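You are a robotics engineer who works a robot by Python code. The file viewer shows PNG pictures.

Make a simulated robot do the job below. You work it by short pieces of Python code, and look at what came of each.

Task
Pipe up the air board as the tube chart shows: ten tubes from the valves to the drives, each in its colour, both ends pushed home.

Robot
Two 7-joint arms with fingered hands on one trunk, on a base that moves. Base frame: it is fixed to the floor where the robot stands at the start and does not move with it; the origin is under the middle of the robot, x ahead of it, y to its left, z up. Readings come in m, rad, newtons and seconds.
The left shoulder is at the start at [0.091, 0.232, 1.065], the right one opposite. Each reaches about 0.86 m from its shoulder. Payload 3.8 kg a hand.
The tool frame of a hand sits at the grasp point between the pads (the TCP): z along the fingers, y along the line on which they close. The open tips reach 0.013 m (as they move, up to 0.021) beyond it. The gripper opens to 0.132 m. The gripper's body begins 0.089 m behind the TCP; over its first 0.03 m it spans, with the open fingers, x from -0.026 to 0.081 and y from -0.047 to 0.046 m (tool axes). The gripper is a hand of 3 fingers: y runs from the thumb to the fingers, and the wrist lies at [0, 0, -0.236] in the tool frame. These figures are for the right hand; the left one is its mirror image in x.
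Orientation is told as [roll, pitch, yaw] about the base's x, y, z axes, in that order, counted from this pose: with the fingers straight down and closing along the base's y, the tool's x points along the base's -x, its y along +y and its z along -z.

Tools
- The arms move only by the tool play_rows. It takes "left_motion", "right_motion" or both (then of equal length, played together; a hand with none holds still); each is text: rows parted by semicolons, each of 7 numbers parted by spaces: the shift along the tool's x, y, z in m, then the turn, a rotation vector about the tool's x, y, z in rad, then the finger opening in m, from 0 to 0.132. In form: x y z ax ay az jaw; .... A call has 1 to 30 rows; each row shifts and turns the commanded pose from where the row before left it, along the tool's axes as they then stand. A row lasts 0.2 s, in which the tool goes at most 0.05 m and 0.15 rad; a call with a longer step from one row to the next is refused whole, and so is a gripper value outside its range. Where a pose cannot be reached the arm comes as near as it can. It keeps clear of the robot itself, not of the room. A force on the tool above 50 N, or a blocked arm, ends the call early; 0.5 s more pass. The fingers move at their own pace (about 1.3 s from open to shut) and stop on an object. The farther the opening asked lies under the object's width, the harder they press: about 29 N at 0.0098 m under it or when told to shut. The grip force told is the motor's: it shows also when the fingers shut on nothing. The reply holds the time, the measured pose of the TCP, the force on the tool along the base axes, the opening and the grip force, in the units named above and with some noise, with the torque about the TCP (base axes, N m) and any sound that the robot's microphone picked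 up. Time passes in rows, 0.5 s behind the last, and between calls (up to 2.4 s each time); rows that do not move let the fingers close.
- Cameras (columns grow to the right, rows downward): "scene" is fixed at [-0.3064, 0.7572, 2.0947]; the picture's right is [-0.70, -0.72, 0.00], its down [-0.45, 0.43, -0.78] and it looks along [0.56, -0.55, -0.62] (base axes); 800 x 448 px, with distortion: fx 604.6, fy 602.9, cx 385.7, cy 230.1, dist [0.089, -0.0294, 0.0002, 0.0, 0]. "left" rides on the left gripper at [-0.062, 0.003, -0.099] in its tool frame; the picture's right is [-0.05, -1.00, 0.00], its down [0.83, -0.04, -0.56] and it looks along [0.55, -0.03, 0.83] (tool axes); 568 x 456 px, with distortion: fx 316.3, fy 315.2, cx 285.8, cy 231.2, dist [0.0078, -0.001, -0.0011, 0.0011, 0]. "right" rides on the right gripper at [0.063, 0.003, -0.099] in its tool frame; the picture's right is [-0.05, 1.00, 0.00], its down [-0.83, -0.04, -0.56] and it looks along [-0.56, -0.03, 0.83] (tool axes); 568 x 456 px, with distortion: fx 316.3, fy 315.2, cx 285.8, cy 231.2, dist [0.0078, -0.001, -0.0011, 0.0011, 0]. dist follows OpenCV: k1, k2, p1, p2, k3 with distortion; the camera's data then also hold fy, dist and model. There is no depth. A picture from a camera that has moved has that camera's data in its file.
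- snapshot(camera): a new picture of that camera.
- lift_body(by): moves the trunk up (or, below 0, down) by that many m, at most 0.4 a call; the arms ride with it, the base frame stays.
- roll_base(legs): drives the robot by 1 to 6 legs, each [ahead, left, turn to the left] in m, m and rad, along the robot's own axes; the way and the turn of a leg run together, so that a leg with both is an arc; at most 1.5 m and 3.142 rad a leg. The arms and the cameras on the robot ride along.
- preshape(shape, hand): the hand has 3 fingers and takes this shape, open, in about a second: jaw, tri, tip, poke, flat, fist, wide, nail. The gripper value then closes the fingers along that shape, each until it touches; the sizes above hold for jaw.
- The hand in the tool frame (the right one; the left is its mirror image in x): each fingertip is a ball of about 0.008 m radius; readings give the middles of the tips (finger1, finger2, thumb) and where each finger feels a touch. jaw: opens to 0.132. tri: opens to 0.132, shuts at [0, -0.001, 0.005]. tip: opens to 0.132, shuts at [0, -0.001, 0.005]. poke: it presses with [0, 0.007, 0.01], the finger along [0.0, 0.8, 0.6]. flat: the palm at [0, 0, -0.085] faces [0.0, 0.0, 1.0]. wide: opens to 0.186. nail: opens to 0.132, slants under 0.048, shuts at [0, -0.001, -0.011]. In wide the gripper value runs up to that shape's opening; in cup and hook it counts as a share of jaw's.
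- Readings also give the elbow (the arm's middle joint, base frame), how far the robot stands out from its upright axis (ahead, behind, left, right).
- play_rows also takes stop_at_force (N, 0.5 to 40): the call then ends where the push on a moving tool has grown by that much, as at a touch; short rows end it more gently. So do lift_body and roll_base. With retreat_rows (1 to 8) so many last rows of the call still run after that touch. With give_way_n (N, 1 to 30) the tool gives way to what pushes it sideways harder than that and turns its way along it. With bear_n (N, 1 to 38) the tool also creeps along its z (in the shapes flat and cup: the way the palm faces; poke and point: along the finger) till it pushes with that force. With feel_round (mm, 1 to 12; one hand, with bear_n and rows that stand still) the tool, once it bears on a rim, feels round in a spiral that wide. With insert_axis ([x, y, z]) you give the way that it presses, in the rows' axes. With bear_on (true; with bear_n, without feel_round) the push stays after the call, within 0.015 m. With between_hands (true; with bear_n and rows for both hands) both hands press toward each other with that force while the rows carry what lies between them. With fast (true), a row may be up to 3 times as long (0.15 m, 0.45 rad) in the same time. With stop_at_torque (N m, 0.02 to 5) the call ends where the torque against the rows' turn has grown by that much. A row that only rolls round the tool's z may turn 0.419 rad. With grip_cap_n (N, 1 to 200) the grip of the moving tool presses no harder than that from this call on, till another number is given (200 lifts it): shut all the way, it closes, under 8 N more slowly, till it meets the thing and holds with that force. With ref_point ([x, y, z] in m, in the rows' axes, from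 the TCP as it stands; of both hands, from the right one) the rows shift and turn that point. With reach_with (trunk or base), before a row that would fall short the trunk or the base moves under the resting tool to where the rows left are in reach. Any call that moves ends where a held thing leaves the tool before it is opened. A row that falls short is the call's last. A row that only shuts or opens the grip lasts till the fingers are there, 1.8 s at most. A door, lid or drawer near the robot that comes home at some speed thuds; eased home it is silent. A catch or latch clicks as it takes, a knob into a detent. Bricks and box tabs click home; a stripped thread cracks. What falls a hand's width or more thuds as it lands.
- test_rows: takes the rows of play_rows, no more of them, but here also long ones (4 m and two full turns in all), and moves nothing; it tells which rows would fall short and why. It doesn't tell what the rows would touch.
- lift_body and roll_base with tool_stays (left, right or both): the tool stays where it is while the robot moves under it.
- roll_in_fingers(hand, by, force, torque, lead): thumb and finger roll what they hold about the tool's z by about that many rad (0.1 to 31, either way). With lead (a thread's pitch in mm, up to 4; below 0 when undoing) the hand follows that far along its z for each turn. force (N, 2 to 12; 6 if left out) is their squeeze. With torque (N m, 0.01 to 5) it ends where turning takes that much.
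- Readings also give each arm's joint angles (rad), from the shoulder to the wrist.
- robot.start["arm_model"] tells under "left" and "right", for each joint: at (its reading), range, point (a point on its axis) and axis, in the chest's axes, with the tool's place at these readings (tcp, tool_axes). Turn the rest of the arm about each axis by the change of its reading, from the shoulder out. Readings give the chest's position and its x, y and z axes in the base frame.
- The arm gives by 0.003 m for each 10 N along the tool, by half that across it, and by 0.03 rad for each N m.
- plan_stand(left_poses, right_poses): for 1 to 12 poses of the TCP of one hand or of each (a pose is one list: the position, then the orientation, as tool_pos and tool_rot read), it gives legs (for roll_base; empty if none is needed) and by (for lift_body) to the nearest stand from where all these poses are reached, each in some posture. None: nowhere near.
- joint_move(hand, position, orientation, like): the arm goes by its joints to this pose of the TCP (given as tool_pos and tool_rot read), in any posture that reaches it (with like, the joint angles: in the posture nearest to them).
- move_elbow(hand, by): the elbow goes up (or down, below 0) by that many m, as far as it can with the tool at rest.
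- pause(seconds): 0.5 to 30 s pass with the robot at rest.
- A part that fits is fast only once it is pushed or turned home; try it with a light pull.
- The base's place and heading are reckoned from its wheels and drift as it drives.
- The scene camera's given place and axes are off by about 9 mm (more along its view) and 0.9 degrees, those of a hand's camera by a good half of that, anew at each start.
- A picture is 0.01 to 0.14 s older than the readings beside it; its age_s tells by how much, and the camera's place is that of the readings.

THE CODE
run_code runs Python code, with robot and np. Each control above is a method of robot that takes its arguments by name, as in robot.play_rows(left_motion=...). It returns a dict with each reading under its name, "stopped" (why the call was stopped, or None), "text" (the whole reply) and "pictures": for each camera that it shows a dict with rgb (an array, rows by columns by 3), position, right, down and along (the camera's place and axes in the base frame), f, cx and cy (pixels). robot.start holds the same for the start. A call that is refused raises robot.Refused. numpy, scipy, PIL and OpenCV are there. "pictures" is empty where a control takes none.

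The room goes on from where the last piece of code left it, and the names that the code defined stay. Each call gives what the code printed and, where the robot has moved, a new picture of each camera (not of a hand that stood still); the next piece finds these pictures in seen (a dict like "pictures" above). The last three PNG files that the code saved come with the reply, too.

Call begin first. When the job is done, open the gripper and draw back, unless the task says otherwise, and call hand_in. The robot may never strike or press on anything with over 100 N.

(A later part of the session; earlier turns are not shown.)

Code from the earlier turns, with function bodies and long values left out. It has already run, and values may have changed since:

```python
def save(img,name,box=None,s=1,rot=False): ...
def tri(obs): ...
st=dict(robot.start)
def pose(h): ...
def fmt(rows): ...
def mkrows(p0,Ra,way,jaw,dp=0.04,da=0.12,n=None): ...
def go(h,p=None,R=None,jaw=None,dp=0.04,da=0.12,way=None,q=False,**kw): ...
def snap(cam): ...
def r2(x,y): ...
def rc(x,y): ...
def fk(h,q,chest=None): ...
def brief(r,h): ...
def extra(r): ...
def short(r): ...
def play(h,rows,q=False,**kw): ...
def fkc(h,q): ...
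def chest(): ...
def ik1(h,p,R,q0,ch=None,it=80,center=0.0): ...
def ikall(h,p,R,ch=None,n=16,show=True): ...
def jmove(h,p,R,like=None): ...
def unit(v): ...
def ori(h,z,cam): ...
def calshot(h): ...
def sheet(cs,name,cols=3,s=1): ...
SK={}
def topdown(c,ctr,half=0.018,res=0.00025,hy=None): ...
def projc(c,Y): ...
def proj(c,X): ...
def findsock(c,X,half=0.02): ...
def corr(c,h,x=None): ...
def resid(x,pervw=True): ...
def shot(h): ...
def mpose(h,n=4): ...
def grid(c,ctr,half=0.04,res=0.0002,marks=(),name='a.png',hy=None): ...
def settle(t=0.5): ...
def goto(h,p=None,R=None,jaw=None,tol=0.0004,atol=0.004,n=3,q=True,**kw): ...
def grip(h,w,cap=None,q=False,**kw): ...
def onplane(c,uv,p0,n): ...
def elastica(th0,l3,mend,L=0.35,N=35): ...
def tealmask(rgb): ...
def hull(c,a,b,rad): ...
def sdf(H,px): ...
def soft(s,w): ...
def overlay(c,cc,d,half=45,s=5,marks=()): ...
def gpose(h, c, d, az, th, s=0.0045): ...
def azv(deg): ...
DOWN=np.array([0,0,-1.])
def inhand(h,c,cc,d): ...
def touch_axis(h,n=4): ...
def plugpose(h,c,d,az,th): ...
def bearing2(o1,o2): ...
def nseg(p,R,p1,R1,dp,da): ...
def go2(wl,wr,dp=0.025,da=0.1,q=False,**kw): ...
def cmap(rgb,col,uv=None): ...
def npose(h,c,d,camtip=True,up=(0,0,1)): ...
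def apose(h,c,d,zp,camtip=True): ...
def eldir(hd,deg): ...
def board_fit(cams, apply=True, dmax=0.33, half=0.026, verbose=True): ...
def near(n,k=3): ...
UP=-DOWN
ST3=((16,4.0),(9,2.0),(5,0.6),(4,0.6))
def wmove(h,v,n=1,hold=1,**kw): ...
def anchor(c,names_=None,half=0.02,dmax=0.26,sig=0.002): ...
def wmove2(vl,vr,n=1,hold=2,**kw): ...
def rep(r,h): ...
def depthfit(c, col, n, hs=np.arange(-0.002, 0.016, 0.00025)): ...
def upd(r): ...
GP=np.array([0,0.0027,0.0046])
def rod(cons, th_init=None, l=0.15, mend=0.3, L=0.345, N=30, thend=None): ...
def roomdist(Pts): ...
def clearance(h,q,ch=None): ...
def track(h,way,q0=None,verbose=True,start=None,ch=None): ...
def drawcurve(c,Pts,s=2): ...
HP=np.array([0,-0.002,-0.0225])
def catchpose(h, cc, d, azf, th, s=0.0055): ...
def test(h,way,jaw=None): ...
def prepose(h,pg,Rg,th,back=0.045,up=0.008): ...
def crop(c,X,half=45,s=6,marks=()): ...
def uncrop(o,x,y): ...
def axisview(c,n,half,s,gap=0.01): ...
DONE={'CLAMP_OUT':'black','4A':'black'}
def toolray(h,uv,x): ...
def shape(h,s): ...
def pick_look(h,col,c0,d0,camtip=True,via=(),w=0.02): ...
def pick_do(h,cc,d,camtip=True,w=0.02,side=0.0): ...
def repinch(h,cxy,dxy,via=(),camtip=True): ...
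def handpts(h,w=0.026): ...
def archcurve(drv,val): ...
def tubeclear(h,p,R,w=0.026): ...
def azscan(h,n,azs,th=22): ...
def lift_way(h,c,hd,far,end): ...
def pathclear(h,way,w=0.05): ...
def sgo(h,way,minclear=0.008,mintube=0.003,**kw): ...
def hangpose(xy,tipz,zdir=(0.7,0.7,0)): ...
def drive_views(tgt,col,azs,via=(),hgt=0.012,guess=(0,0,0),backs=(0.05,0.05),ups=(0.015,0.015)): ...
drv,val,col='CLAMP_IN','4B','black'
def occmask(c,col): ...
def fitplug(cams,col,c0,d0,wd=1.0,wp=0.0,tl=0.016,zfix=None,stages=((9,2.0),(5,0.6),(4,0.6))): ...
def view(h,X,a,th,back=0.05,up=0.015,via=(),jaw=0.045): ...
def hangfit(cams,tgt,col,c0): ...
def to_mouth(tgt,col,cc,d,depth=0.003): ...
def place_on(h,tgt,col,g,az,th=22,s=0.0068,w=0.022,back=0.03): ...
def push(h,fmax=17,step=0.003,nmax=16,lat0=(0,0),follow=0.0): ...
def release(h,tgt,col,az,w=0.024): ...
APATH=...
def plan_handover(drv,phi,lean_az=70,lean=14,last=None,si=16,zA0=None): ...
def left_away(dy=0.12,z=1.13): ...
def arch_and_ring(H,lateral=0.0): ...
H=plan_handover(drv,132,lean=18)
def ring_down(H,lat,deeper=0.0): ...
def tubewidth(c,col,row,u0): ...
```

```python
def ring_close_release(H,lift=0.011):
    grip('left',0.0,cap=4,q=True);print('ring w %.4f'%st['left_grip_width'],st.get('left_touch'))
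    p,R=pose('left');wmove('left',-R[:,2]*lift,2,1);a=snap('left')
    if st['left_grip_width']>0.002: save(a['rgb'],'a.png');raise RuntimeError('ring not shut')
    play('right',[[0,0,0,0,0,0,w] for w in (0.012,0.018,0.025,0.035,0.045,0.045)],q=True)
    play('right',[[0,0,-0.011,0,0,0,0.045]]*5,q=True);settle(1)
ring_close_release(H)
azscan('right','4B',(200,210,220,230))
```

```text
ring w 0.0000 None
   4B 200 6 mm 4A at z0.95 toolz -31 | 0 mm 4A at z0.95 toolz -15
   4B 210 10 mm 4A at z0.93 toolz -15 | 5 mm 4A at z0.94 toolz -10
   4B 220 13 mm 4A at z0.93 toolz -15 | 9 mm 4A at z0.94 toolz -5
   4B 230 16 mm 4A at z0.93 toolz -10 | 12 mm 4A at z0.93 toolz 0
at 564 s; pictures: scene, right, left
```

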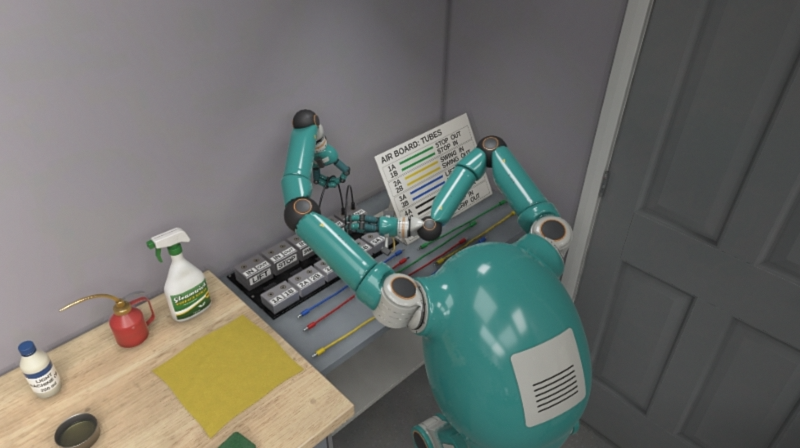

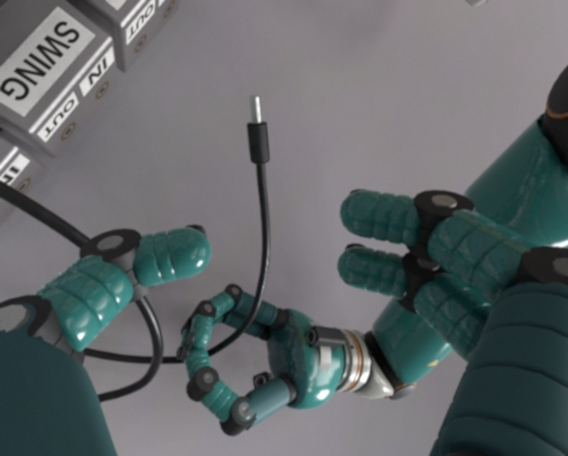

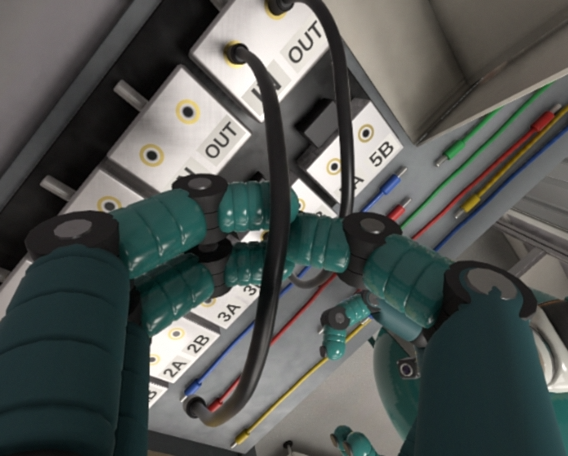

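```python
cr=shot('right');cl=shot('left')
c0,res=tri([(cr,(258,142)),(cl,(195,407))]);d0=unit(onplane(cr,(255,97),c0,azv(132-90))-c0);print(c0,res,d0)
cc,d,e=fitplug([cr],col,c0,d0,wp=1,wd=2);print(cc,d,e)
for azf in (170,190,210):
    pg,Rg=catchpose('right',cc,d,azf,24);p,R=pose('right')
    way=[(p-R[:,2]*0.03,R),prepose('right',pg,Rg,24,0.06),(pg,Rg)];track('right',way);print(azf,test('right',way,0.03),pathclear('right',way))
```

```text
[ 0.8411 -0.0359  1.0211] [0.001850387859090729, 0.0018503878590908098] [-0.476   0.5287 -0.7028]
[ 0.8489 -0.0336  1.0205] [-0.5554  0.5148 -0.6531] 0.2861487244703552
track right margin 0.08 err 0.0337 clear 0.102 cam-shelf [ 2.48 -0.06 -1.08  0.11  2.05 -1.72 -0.69] [ 0.6  -0.28  1.15]
170 right hand would fall short: row 2, 3 (row 2: the arm is stretched; short by 0.003 m and 0.035 rad; no clear posture reaches the last pose from here; it does with the base 0.071 m ahead and 0.071 to the left; it does with the tool turned by [0.227, -0.384, -0. (np.float64(0.038215671648402075), '4A at z1.01 toolz -45')
track right margin 0.00 err 0.0421 clear 0.078 fore-chart [ 2.52  0.12 -1.81  0.43 -0.25  1.46  2.1 ] [ 0.61 -0.33  1.16]
190 right hand would fall short: row 3 (row 3: the arm would meet the other arm; short by 0.04 m and 0.0 rad; no clear posture reaches the last pose from here; it does with the base 0.1 m ahead and 0.0 to the left; it does with the tool turned by [0.349, -0.262, - (np.float64(0.02735436877871192), '4A at z1.02 toolz -45')
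track right margin 0.04 err 0.0079 clear 0.047 fore-chart [ 2.43 -0.02 -1.77  0.07 -0.19  1.6   1.7 ] [ 0.61 -0.29  1.12]
210 right hand would fall short: row 3 (row 3: the arm would meet the other arm; short by 0.034 m and 0.0 rad; no clear posture reaches the last pose from here; it does with the base 0.1 m ahead and 0.0 to the left; it does with the tool turned by [0.07, -0.175, - (np.float64(0.00686846207309992), '4A at z1.02 toolz -45')
at 564 s; pictures: scene
```

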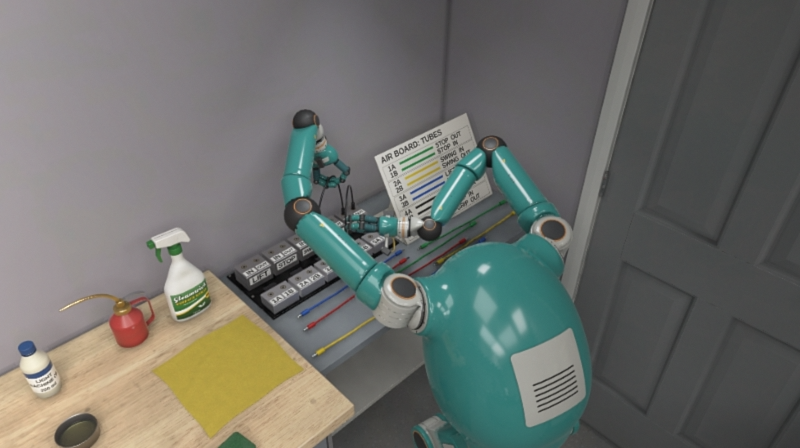

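```python
def hanger_to(H,phi,x,z,lean=28,lean_az=70,q=True):
    u=azv(phi);Rh=ori('left',-azv(lean_az)*np.tan(np.radians(lean))+DOWN,-u);p=H['O']+u*x+[0,0,z]-Rh@HP
    print('hanger clear',tubeclear('left',p,Rh,0.0));sgo('left',[(p,Rh)],dp=0.008,da=0.05,mintube=-0.012);settle(1)
p,R=pose('right')
Rv=ori('right',[0.6,0.25,-1],azv(200))
r=sgo('right',[(p-R[:,2]*0.04,R),([0.70,-0.16,1.05],Rv)]);print(r['right_joint angles'],r['right_elbow'])
shape('right','jaw')
hanger_to(H,152,0.09,0.146)
cr=anchor(shot('right'));cl=shot('left')
```

```text
[2.892, 0.773, -1.628, 2.025, 1.778, -1.04, -0.26] [0.5167, -0.4939, 1.3085]
hanger clear (np.float64(-0.0036877919389572914), '4A at z1.04 toolz 5')
at 571 s; pictures: scene, right, left
```

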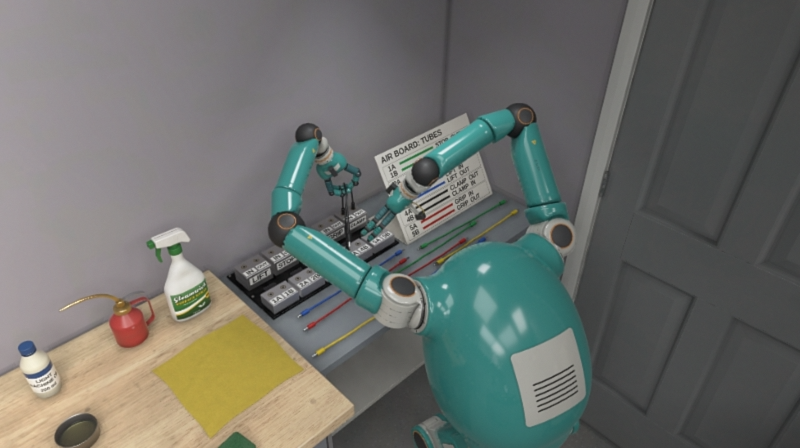

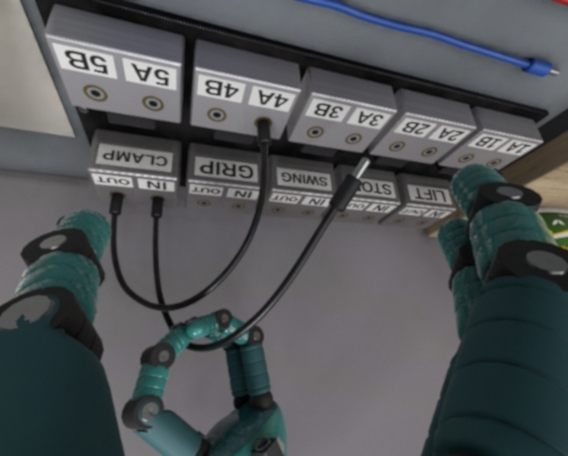

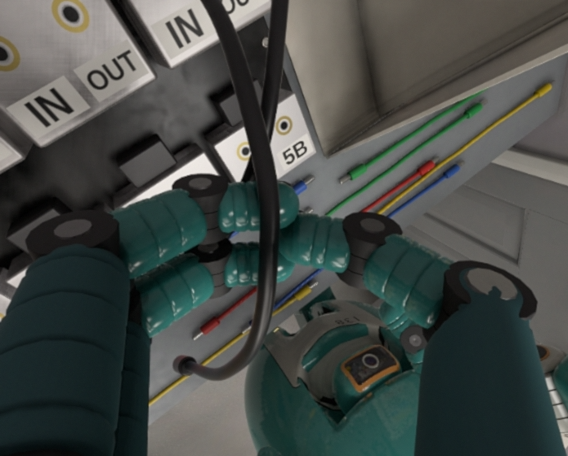

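```python
def locate(cr,cl,ur,ul,utip):
    c0,res=tri([(cr,ur),(cl,ul)]);hp=pose('left')[0]+pose('left')[1]@HP;u=unit((c0-hp)*[1,1,0])
    d0=unit(onplane(cr,utip,c0,np.cross(u,UP))-c0);print(c0,np.round(res,4),d0,'az %.0f'%np.degrees(np.arctan2(u[1],u[0])));return c0,d0
def catch_scan(c0,d0,azs,th=24):
    for azf in azs:
        pg,Rg=catchpose('right',c0,d0,azf,th);way=[prepose('right',pg,Rg,th,0.05),(pg,Rg)];track('right',way);print('  ',azf,test('right',way,0.03)[:120],pathclear('right',way,0.03))
c0,d0=locate(cr,cl,(345,193),(184,366),(367,159));catch_scan(c0,d0,(170,190,210))
```

```text
[ 0.7572 -0.0893  0.9943] [0.0012 0.0012] [-0.4947  0.4191 -0.7613] az 140
track right margin 0.22 err 0.0001 clear 0.097 fore-chart [ 2.3   0.37 -1.1   1.17  1.96 -1.56 -0.19] [ 0.63 -0.42  1.13]
   170 every row is in reach (np.float64(0.06195573993003642), '4A at z0.98 toolz -7')
track right margin 0.24 err 0.0001 clear 0.080 fore-chart [ 2.22  0.45 -1.07  1.29  1.97 -1.44 -0.49] [ 0.63 -0.45  1.12]
   190 every row is in reach (np.float64(0.04997621560461637), '4A at z0.99 toolz -24')
track right margin 0.26 err 0.0001 clear 0.057 fore-chart [ 2.13  0.49 -1.01  1.34  1.99 -1.36 -0.84] [ 0.63 -0.48  1.09]
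   210 every row is in reach (np.float64(0.034338562717781004), '4A at z0.99 toolz -38')
at 572 s; pictures: scene
```

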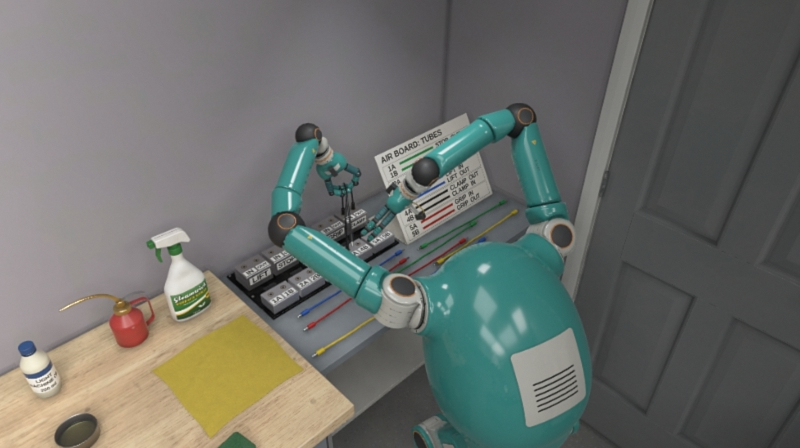

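```python
def catch_look(col,c0,d0,azs,azf,th=23,s=0.0055):
    cams=[]
    for a in azs:
        pg,Rg=catchpose('right',c0,d0,a,30)
        sgo('right',[prepose('right',pg,Rg,30,0.05)],jaw=0.05);settle();cams.append(anchor(shot('right'),dmax=0.3))
    cc,d,e=fitplug(cams,col,c0,d0,stages=ST3);print(cc,d,'%.2f'%e,[c['anch'] for c in cams])
    ims=[overlay(c,cc,d,55,4) for c in cams]
    pg,Rg=catchpose('right',cc,d,azf,th,s)
    sgo('right',[prepose('right',pg,Rg,th,0.03,0.0)],jaw=0.028,dp=0.015);settle()
    goto('right',pg-np.mean([c['dl'] for c in cams],0),Rg,dp=0.008,n=2)
    c=anchor(shot('right'),dmax=0.3);ims.append(overlay(c,cc,d,55,4));save(np.hstack(ims),'a.png')
    c2,d2,e=fitplug([c],col,cc,d,wp=1.5,wd=4);q,dd=inhand('right',c,c2-d2*s,d2);print('in hand',np.round(q*1000,1),dd,'fit shift',np.round((c2-cc)*1000,1),'%.2f'%e)
    return cc,d,q
cc,d,q=catch_look(col,c0,d0,(232,165),190)
```

```text
[ 0.7493 -0.104   0.9949] [-0.7495  0.1194 -0.6512] 0.39 ['1 rings dl=[ 0.2 -0.3 -0.2] mm res 0.00 px', '2 rings dl=[-0.2 -0.1 -0. ] mm res 0.03 px']
right t=580.2 p=[ 0.7347 -0.1145  1.0236] rpy=[0.27  0.401 0.15 ] F=[-0.2, 0.4, 0.5] T=[0.0, 0.0, -0.04] w=0.0289 g=0.1
    right hand out of reach, approached as far as the arm can : row 1 (row 1: the arm would meet the other arm; short by 0.006 m and 0.0 rad)
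in hand [-30.5  -1.5  23.3] [0.7576 0.3009 0.5793] fit shift [-0.8 -0.3 -4.8] 0.37
at 580 s; pictures: scene, right, a.png
```

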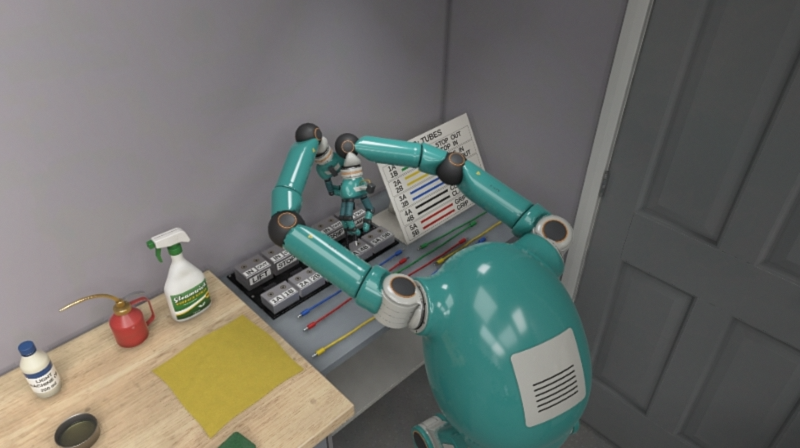

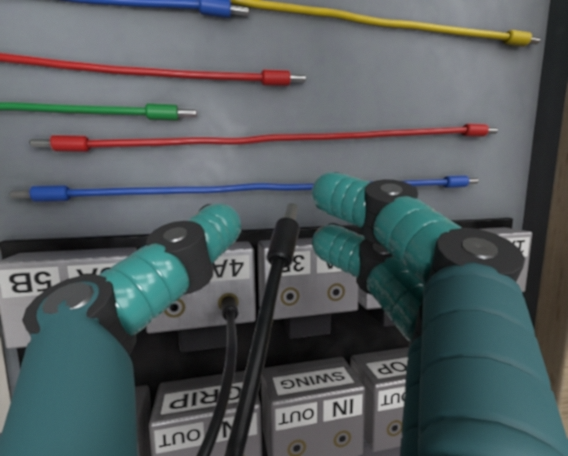

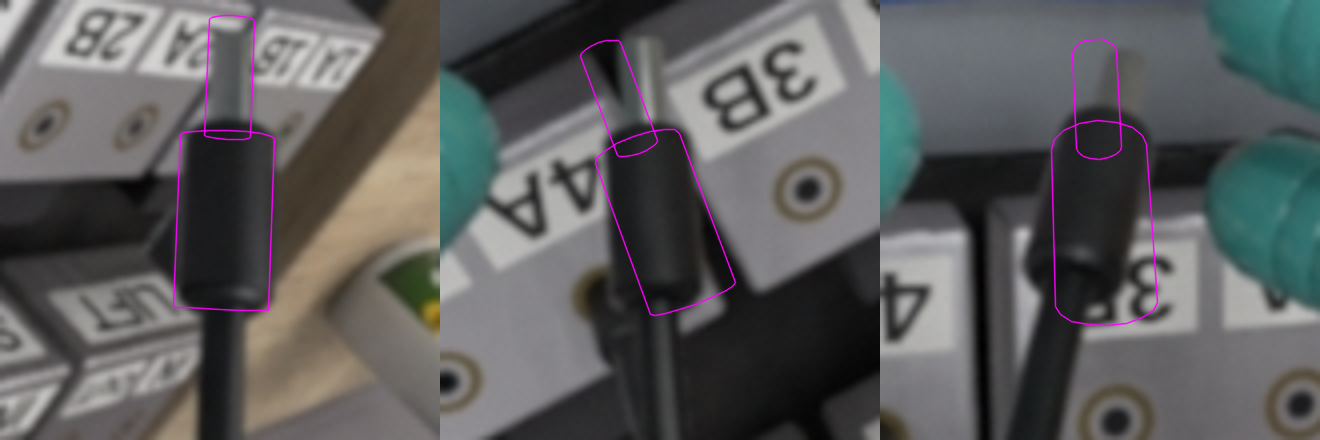

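```python
def two_views(c0,d0,azs,th=30,back=0.05):
    cams=[]
    for a in azs:
        pg,Rg=catchpose('right',c0,d0,a,th)
        sgo('right',[prepose('right',pg,Rg,th,back)],jaw=0.05);settle();cams.append(anchor(shot('right'),dmax=0.3))
    return cams
p,R=pose('right');r=go('right',p+[-0.03,0,0.01],R,q=True)
c0=np.array([0.752,-0.098,0.994])
cams=two_views(c0,d0,(168,228));cl=shot('left')
cr_=[crop(c,c0,45,6) for c in cams]+[crop(cl,c0,45,6)];save(np.hstack([x[0] for x in cr_]),'a.png')
```

```text
at 586 s; pictures: scene, right, a.png
```

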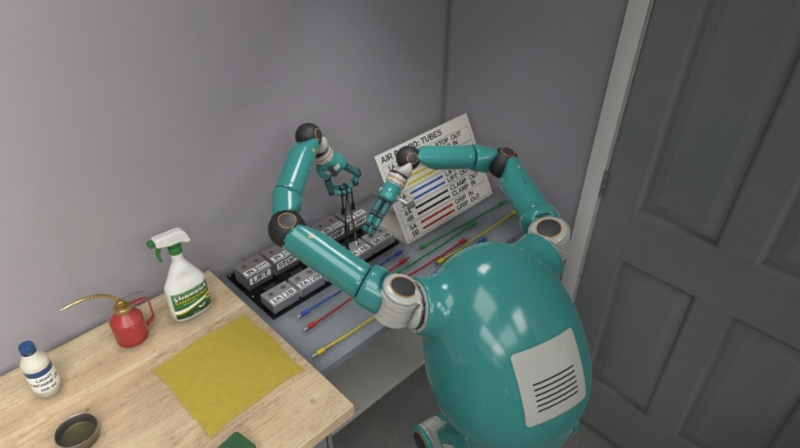

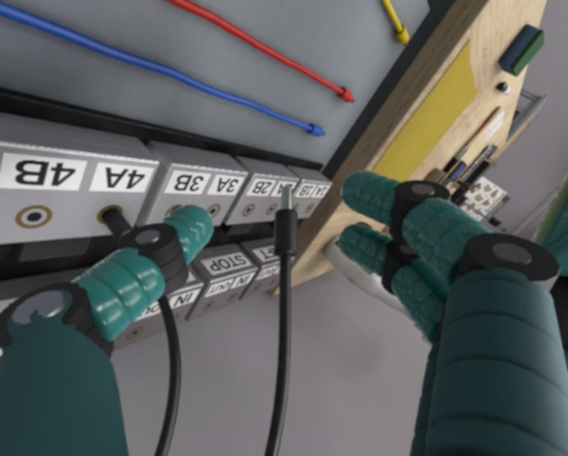

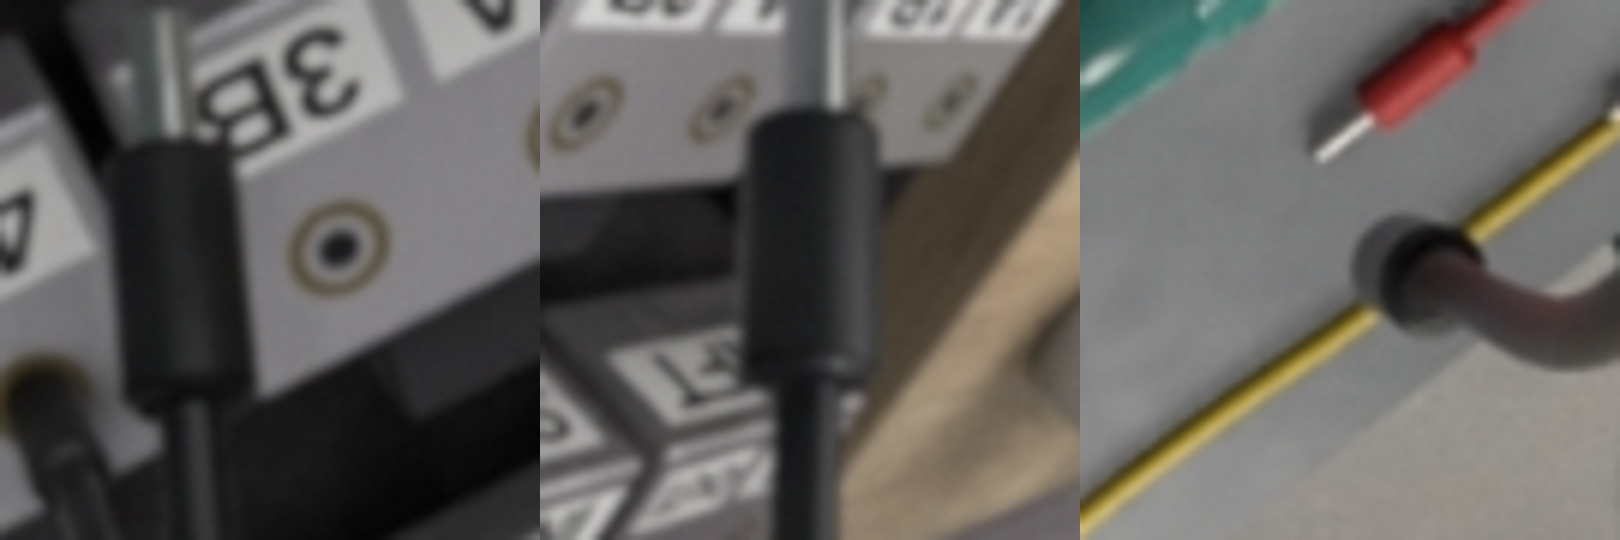

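```python
import inspect
names=['tri','uncrop','crop','catchpose','prepose','gpose','go','go2','sgo','view','push','release','catch_look','catch_scan','locate','two_views','hanger_to','plan_handover','arch_and_ring','ring_down','ring_close_release','pick_look','pick_do','repinch','lift_way','hangpose','hangfit','to_mouth','place_on','left_away','azscan','track','inhand','axisview','sheet','save','shot','anchor','fitplug','depthfit','overlay','grip','shape','settle','wmove','wmove2','goto']
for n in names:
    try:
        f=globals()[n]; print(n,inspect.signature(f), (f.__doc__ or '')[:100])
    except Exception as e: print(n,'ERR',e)
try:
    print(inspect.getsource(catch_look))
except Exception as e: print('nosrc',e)
pf=[uncrop(cr_[0][1],172,152),uncrop(cr_[1][1],274,122)]
pr=[uncrop(cr_[0][1],190,388),uncrop(cr_[1][1],268,372)]
print(pf,pr,uncrop(cr_[2][1],338,274))
print(len(cams),d0,c0)
```

```text
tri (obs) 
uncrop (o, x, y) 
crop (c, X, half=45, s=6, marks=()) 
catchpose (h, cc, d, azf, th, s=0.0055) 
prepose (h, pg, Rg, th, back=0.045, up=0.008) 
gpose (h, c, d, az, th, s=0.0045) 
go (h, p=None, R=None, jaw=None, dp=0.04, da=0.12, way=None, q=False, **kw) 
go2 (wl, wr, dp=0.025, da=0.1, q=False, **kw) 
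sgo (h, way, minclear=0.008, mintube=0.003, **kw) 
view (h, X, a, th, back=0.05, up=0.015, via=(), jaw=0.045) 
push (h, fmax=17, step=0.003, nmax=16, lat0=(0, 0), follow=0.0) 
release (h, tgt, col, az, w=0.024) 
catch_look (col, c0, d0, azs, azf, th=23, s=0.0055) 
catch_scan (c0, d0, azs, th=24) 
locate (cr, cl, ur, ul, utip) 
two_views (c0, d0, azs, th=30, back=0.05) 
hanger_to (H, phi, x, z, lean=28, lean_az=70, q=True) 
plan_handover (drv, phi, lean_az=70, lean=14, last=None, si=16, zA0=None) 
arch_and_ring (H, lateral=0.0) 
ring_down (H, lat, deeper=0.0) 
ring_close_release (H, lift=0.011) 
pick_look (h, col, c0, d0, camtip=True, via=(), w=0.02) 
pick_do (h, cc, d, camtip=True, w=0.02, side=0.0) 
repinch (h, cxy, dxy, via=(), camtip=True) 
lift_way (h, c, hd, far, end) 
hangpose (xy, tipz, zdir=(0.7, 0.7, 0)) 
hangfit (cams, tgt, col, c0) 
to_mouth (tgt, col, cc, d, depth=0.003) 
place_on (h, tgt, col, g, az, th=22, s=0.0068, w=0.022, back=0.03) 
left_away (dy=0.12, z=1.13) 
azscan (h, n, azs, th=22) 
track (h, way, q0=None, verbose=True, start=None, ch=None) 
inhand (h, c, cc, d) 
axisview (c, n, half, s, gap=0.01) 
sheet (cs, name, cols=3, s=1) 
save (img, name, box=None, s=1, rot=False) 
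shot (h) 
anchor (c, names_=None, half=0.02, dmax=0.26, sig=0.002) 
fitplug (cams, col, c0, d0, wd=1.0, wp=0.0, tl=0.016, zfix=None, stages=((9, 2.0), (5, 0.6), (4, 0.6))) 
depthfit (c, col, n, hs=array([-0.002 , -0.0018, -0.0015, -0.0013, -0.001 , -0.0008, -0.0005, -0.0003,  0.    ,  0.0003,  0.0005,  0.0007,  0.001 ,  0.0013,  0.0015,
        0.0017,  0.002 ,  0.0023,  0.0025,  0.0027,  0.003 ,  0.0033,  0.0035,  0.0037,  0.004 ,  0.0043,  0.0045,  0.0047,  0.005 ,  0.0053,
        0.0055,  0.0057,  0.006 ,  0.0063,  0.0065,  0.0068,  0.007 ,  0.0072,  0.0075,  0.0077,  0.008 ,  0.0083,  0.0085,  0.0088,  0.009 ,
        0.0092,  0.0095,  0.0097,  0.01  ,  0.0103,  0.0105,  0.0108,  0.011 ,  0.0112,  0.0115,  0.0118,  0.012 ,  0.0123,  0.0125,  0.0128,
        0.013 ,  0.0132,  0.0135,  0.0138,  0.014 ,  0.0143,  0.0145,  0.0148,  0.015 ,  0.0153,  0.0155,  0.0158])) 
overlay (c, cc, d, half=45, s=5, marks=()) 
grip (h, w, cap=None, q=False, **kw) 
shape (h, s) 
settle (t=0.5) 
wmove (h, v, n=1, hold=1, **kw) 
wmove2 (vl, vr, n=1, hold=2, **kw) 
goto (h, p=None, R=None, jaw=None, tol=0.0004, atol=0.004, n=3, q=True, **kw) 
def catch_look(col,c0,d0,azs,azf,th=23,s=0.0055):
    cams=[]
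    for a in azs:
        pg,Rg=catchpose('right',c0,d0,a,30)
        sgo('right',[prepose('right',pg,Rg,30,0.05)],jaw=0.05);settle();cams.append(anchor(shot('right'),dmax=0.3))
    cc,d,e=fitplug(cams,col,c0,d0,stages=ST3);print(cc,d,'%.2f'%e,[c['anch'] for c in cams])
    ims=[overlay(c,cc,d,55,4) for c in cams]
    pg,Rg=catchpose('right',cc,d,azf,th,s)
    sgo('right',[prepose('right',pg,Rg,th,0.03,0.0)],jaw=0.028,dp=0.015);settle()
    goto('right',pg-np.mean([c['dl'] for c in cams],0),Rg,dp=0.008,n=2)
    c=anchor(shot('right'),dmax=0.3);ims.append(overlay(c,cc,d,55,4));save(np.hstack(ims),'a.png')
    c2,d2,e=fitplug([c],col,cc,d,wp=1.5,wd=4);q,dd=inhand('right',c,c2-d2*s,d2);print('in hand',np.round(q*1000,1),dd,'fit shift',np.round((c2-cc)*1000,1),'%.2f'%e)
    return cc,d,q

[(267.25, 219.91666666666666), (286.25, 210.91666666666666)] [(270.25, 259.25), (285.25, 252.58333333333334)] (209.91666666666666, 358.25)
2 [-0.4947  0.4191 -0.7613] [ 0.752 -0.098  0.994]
at 586 s; pictures: none, as the robot has not moved
```

```python
F_,r1=tri(list(zip(cams,pf)));Rr,r2=tri(list(zip(cams,pr)))
print(F_,r1,Rr,r2,np.linalg.norm(F_-Rr),unit(F_-Rr))
cm=[(np.array(a)+np.array(b))/2 for a,b in zip(pf,pr)]
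C,r3=tri(list(zip(cams,cm))+[(cl,uncrop(cr_[2][1],338,274))]);print(C,r3)
cc=(F_+Rr)/2;d=unit(F_-Rr)
c2,d2,e=fitplug(cams,'black',cc,d,wd=3,wp=0.5);print(c2,d2,e)
save(np.vstack([np.hstack([overlay(c,cc,d,45,5) for c in cams+[cl]]),np.hstack([overlay(c,c2,d2,45,5) for c in cams+[cl]])]),'a.png')
```

```text
[ 0.7393 -0.1011  0.9867] [0.00010808978097625564, 0.00010808978097639816] [ 0.753  -0.1095  1.0032] [0.0003132326583327922, 0.0003132326583327158] 0.023072448114763517 [-0.5944  0.3663 -0.7159]
[ 0.7466 -0.1044  0.995 ] [0.0009649284015124051, 0.0002214374490314198, 0.0010847201415684]
[ 0.7469 -0.106   0.9957] [-0.6167  0.339  -0.7105] 0.35921524886094475
at 586 s; pictures: a.png
```

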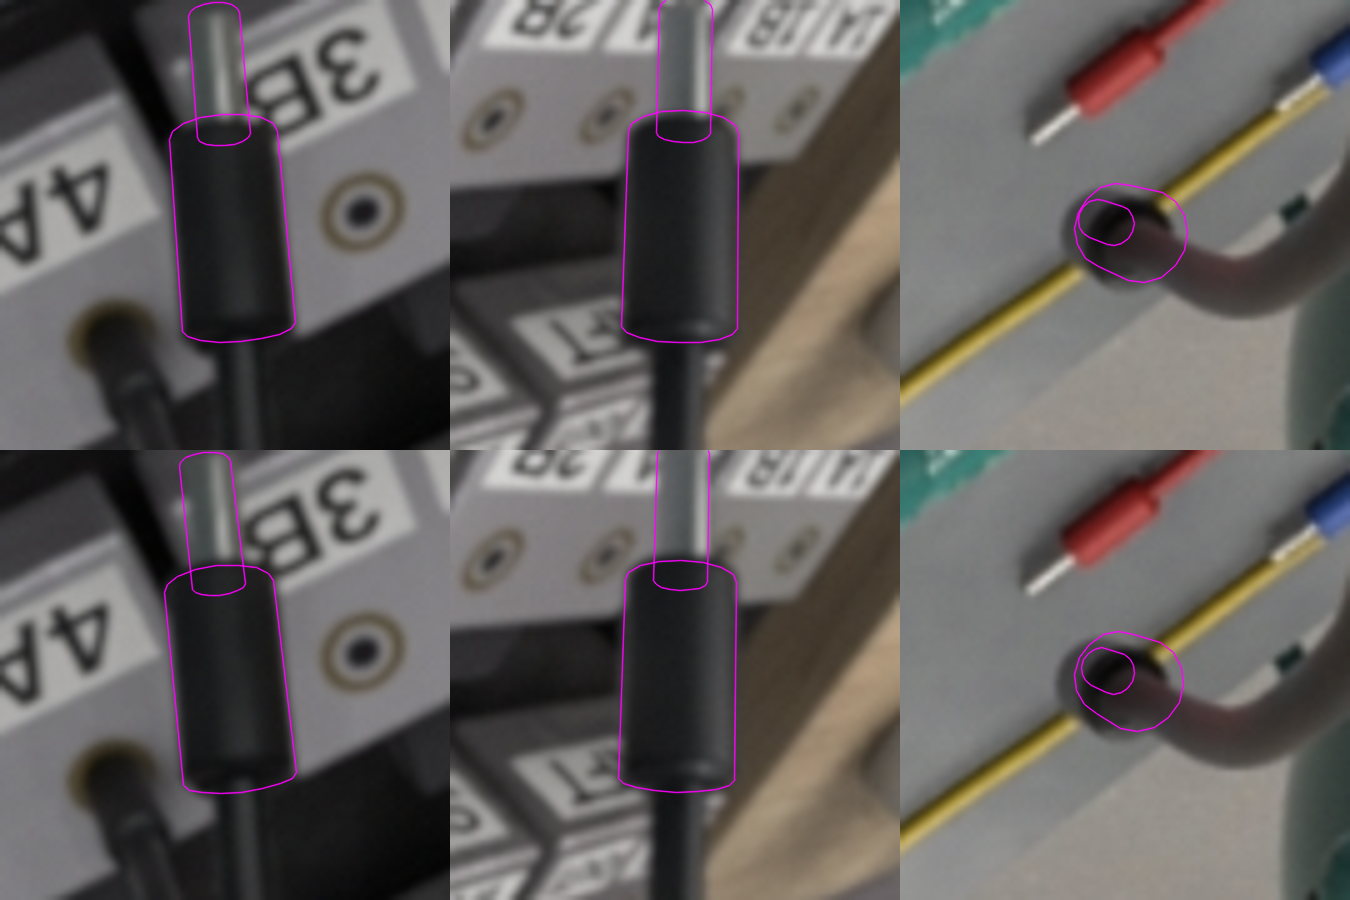

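```python
cc=(cc*2+c2)/3;d=unit(d*2+d2)
catch_scan(cc,d,(190,205,215),23)
azscan('right','4B',(180,200,215,230))
def catch_go(col,cc,d,cams,azf,th=23,s=0.0055):
    pg,Rg=catchpose('right',cc,d,azf,th,s)
    sgo('right',[prepose('right',pg,Rg,th,0.05),prepose('right',pg,Rg,th,0.03,0.0)],jaw=0.028,dp=0.015);settle()
    goto('right',pg-np.mean([c['dl'] for c in cams],0),Rg,dp=0.008,n=2)
    c=anchor(shot('right'),dmax=0.3);im=overlay(c,cc,d,55,4)
    c2,d2,e=fitplug([c],col,cc,d,wp=1.5,wd=4);q,dd=inhand('right',c,c2-d2*s,d2);print('in hand',np.round(q*1000,1),dd,'fit shift',np.round((c2-cc)*1000,1),'%.2f'%e,'GP',GP)
    save(np.hstack([im,overlay(c,c2,d2,55,4)]),'a.png');return q
q=catch_go('black',cc,d,cams,195)
```

```text
track right margin 0.42 err 0.0000 clear 0.067 fore-chart [ 2.23  0.41 -1.07  1.15  2.07 -1.59 -0.56] [ 0.63 -0.44  1.12]
   190 every row is in reach (np.float64(0.05925112863630569), '4A at z1.04 toolz -130')
track right margin 0.48 err 0.0000 clear 0.049 fore-chart [ 2.17  0.45 -1.03  1.2   2.1  -1.53 -0.81] [ 0.63 -0.46  1.1 ]
   205 every row is in reach (np.float64(0.04905902953596836), '4A at z0.99 toolz -31')
track right margin 0.51 err 0.0000 clear 0.037 fore-chart [ 2.14  0.46 -1.01  1.21  2.12 -1.5  -0.98] [ 0.63 -0.47  1.09]
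   215 every row is in reach (np.float64(0.041214003334074545), '4A at z0.99 toolz -38')
   4B 180 -2 mm 4A at z0.95 toolz -39 | -8 mm 4A at z0.96 toolz -31
   4B 200 6 mm 4A at z0.95 toolz -31 | 0 mm 4A at z0.95 toolz -15
   4B 215 11 mm 4A at z0.93 toolz -15 | 7 mm 4A at z0.94 toolz -10
   4B 230 16 mm 4A at z0.93 toolz -10 | 12 mm 4A at z0.93 toolz 0
in hand [-3.8  1.6  9.6] [0.7006 0.0179 0.7133] fit shift [ 1.4  1.3 -3.5] 0.27 GP [0.     0.0027 0.0046]
at 591 s; pictures: scene, right, a.png
```

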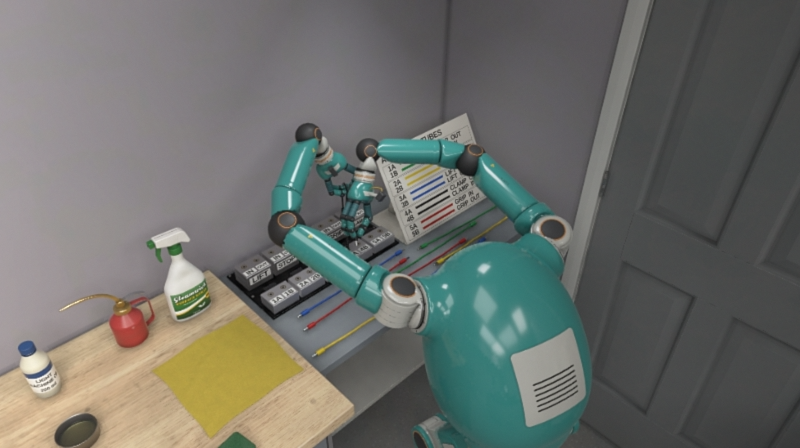

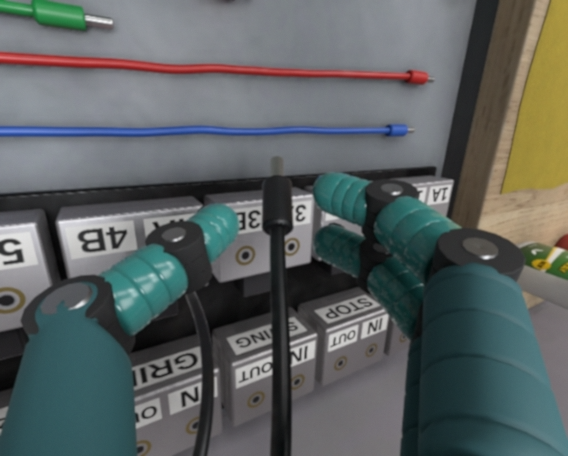

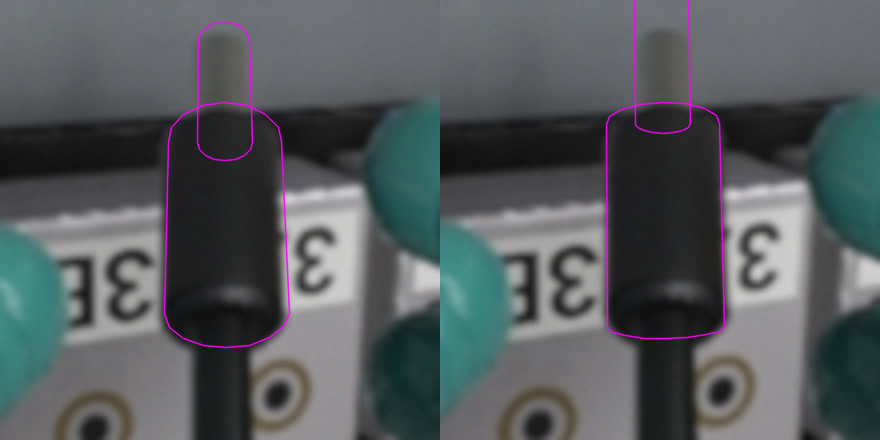

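```python
r=grip('right',0.002,cap=8);rep(r,'right');settle()
c=anchor(shot('right'),dmax=0.3);cl=shot('left')
sheet([c,cl],'a.png',2)
print(pose('right'),pose('left')[0]+pose('left')[1]@HP)
```

```text
right t=593.2 p=[ 0.7523 -0.1122  1.0031] rpy=[0.534 0.175 0.199] F=[1.0, -0.3, -0.5] T=[0.0, 0.03, -0.02] w=0.0029 g=7.7
    left_mean force : [0.02, -0.02, -0.58]
    right_mean force : [-0.05, 0.04, 0.06]
    right_touch : [[0.0058, 0.0066, 0.0092], [-0.0078, 0.0082, 0.0043], [-0.0006, -0.0009, 0.0037]]
    tips [[0.0119, 0.0096, 0.0046], [-0.0124, 0.0114, 0.0045], [-0.0012, -0.0079, 0.0034]]
  p [ 0.7523 -0.1122  1.0031] F [-0.05, 0.04, 0.06] w 0.0029 g 7.7   [[0.0058, 0.0066, 0.0092], [-0.0078, 0.0082, 0.0043], [-0.0006, -0.0009, 0.0037]]
(array([ 0.7523, -0.1122,  1.0031]), array([[-0.9653, -0.0833, -0.2475],
       [-0.1947,  0.8613,  0.4693],
       [ 0.1741,  0.5012, -0.8476]])) [ 0.8667 -0.1819  1.0801]
at 594 s; pictures: scene, right, a.png
```

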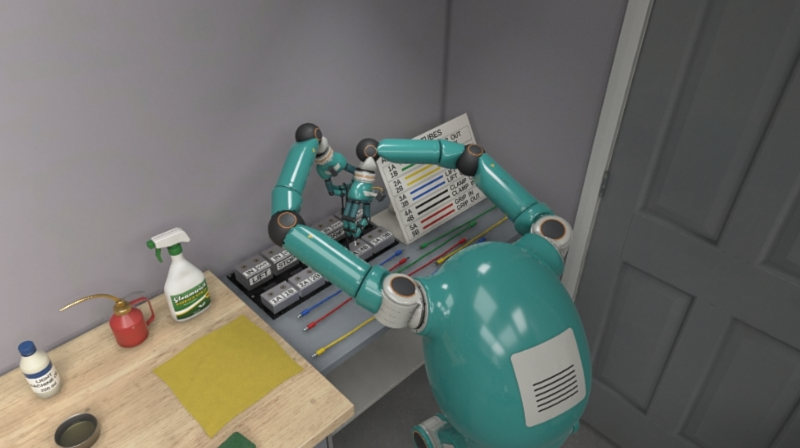

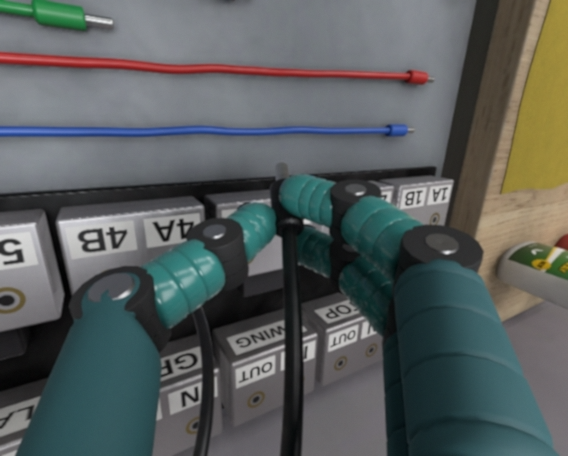

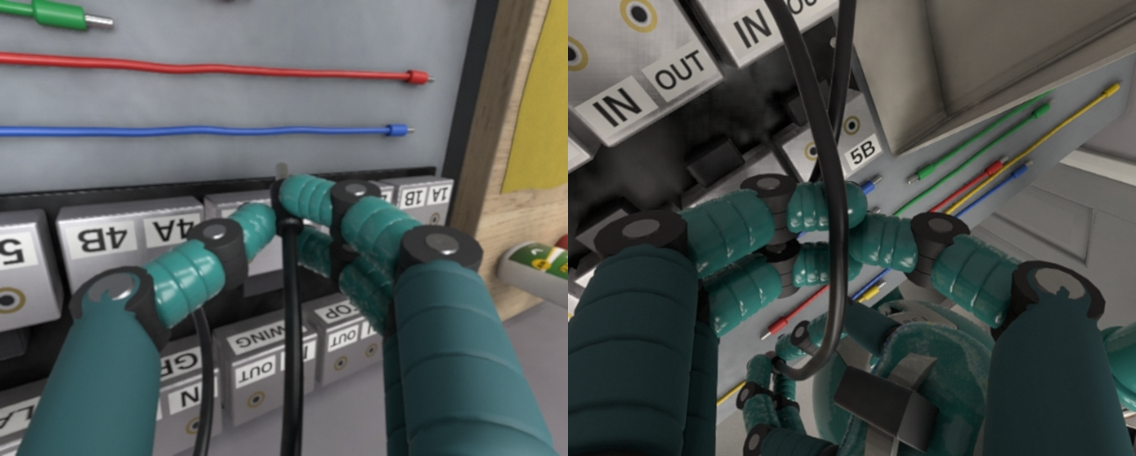

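```python
def hanger_off():
    play('left',[[0,0,0,0,0,0,w] for w in (0.008,0.016,0.03,0.045,0.045)],q=True)
    play('left',[[0,0,-0.012,0,0,0,0.045]]*5,q=True);settle()
hanger_off()
c=shot('right');cl=shot('left');sheet([c,cl],'a.png',2);rep(st,'right')
pg,Rg=gpose('right',SK['4B']+[0,0,0.038],DOWN,azv(217),np.radians(22),0.0055)
pm,Rm=gpose('right',np.array([0.785,-0.165,0.975]),unit([-0.25,0.1,-1]),azv(210),np.radians(22),0.0055)
way=[(pm,Rm),(pg+[0,0,0.01],Rg),(pg,Rg)]
track('right',way);print(pathclear('right',way,0.002),test('right',way,0.002))
```

```text
left t=597.6 p=[ 0.8693 -0.176   1.0857] rpy=[-0.483 -0.068 -0.462] F=[0.2, -1.0, -0.4] T=[-0.03, -0.01, 0.01] w=0.0473 g=0.1
    left hand out of reach, approached as far as the arm can : row 3 (row 3: the arm would meet the other arm; short by 0.004 m and 0.0 rad)
    right_touch : [[0.006, 0.0066, 0.0093], [-0.006, 0.0076, 0.0041], [-0.002, -0.0013, 0.0035]]
  p [ 0.7522 -0.1122  1.003 ] F [-0.6, 0.6, -0.3] w 0.0034 g 7.9   None
track right margin 0.53 err 0.0000 clear 0.071 fore-chart [ 2.23  0.6  -1.27  1.57  1.56 -1.33 -0.96] [ 0.62 -0.5   1.13]
(np.float64(0.010534950618711021), '4A at z0.97 toolz -15') every row is in reach
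at 598 s; pictures: scene, left, a.png
```

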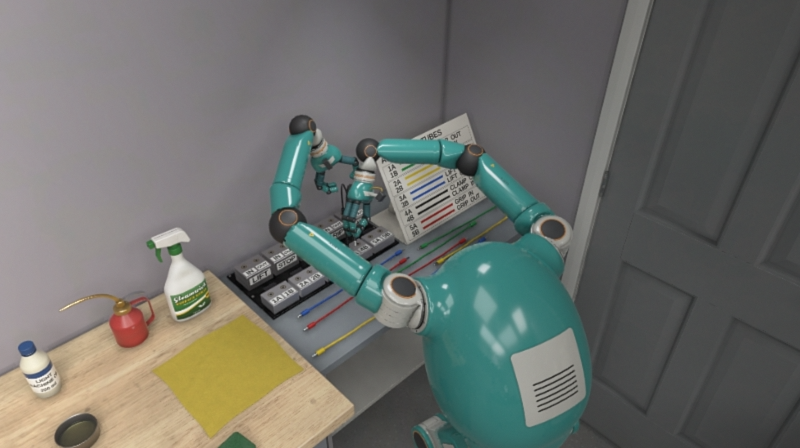

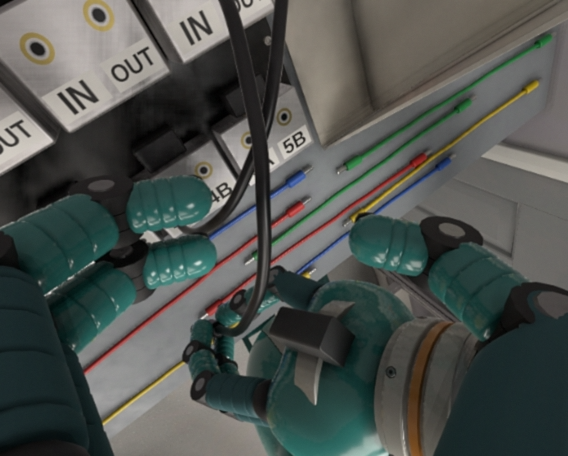

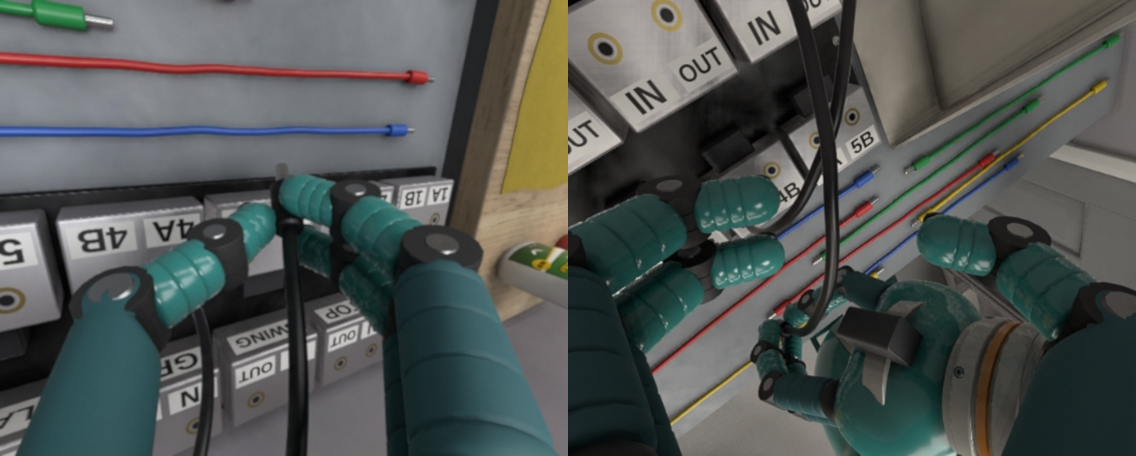

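```python
p,R=pose('left');wl=[(p+[0.012,0.012,0.025],R),(p+[0.015,0.08,0.04],R)]
print(test('left',wl,0.045));track('left',wl)
sgo('left',wl,mintube=-0.005)
r=sgo('right',way,dp=0.01,da=0.06);settle();rep(r,'right')
c=anchor(shot('right'));print(c['anch']);save(overlay(c,SK['4B']+[0,0,0.038],DOWN,80,4,[SK['4B']]),'a.png')
```

```text
every row is in reach
track left margin 0.17 err 0.0000 clear 0.063 cam-back [ 2.38  1.22 -1.28  1.08 -0.9   1.83 -1.18] [0.7  0.15 1.19]
  p [ 0.8177 -0.1744  0.9388] F [0.4, -0.1, 0.6] w 0.0039 g 7.8   [[0.0058, 0.0076, 0.0077], [-0.0054, 0.008, 0.0032], [-0.0002, -0.0008, 0.004]]
4 rings dl=[0.5 0.3 1.2] mm res 0.55 px
at 603 s; pictures: scene, right, left, a.png
```

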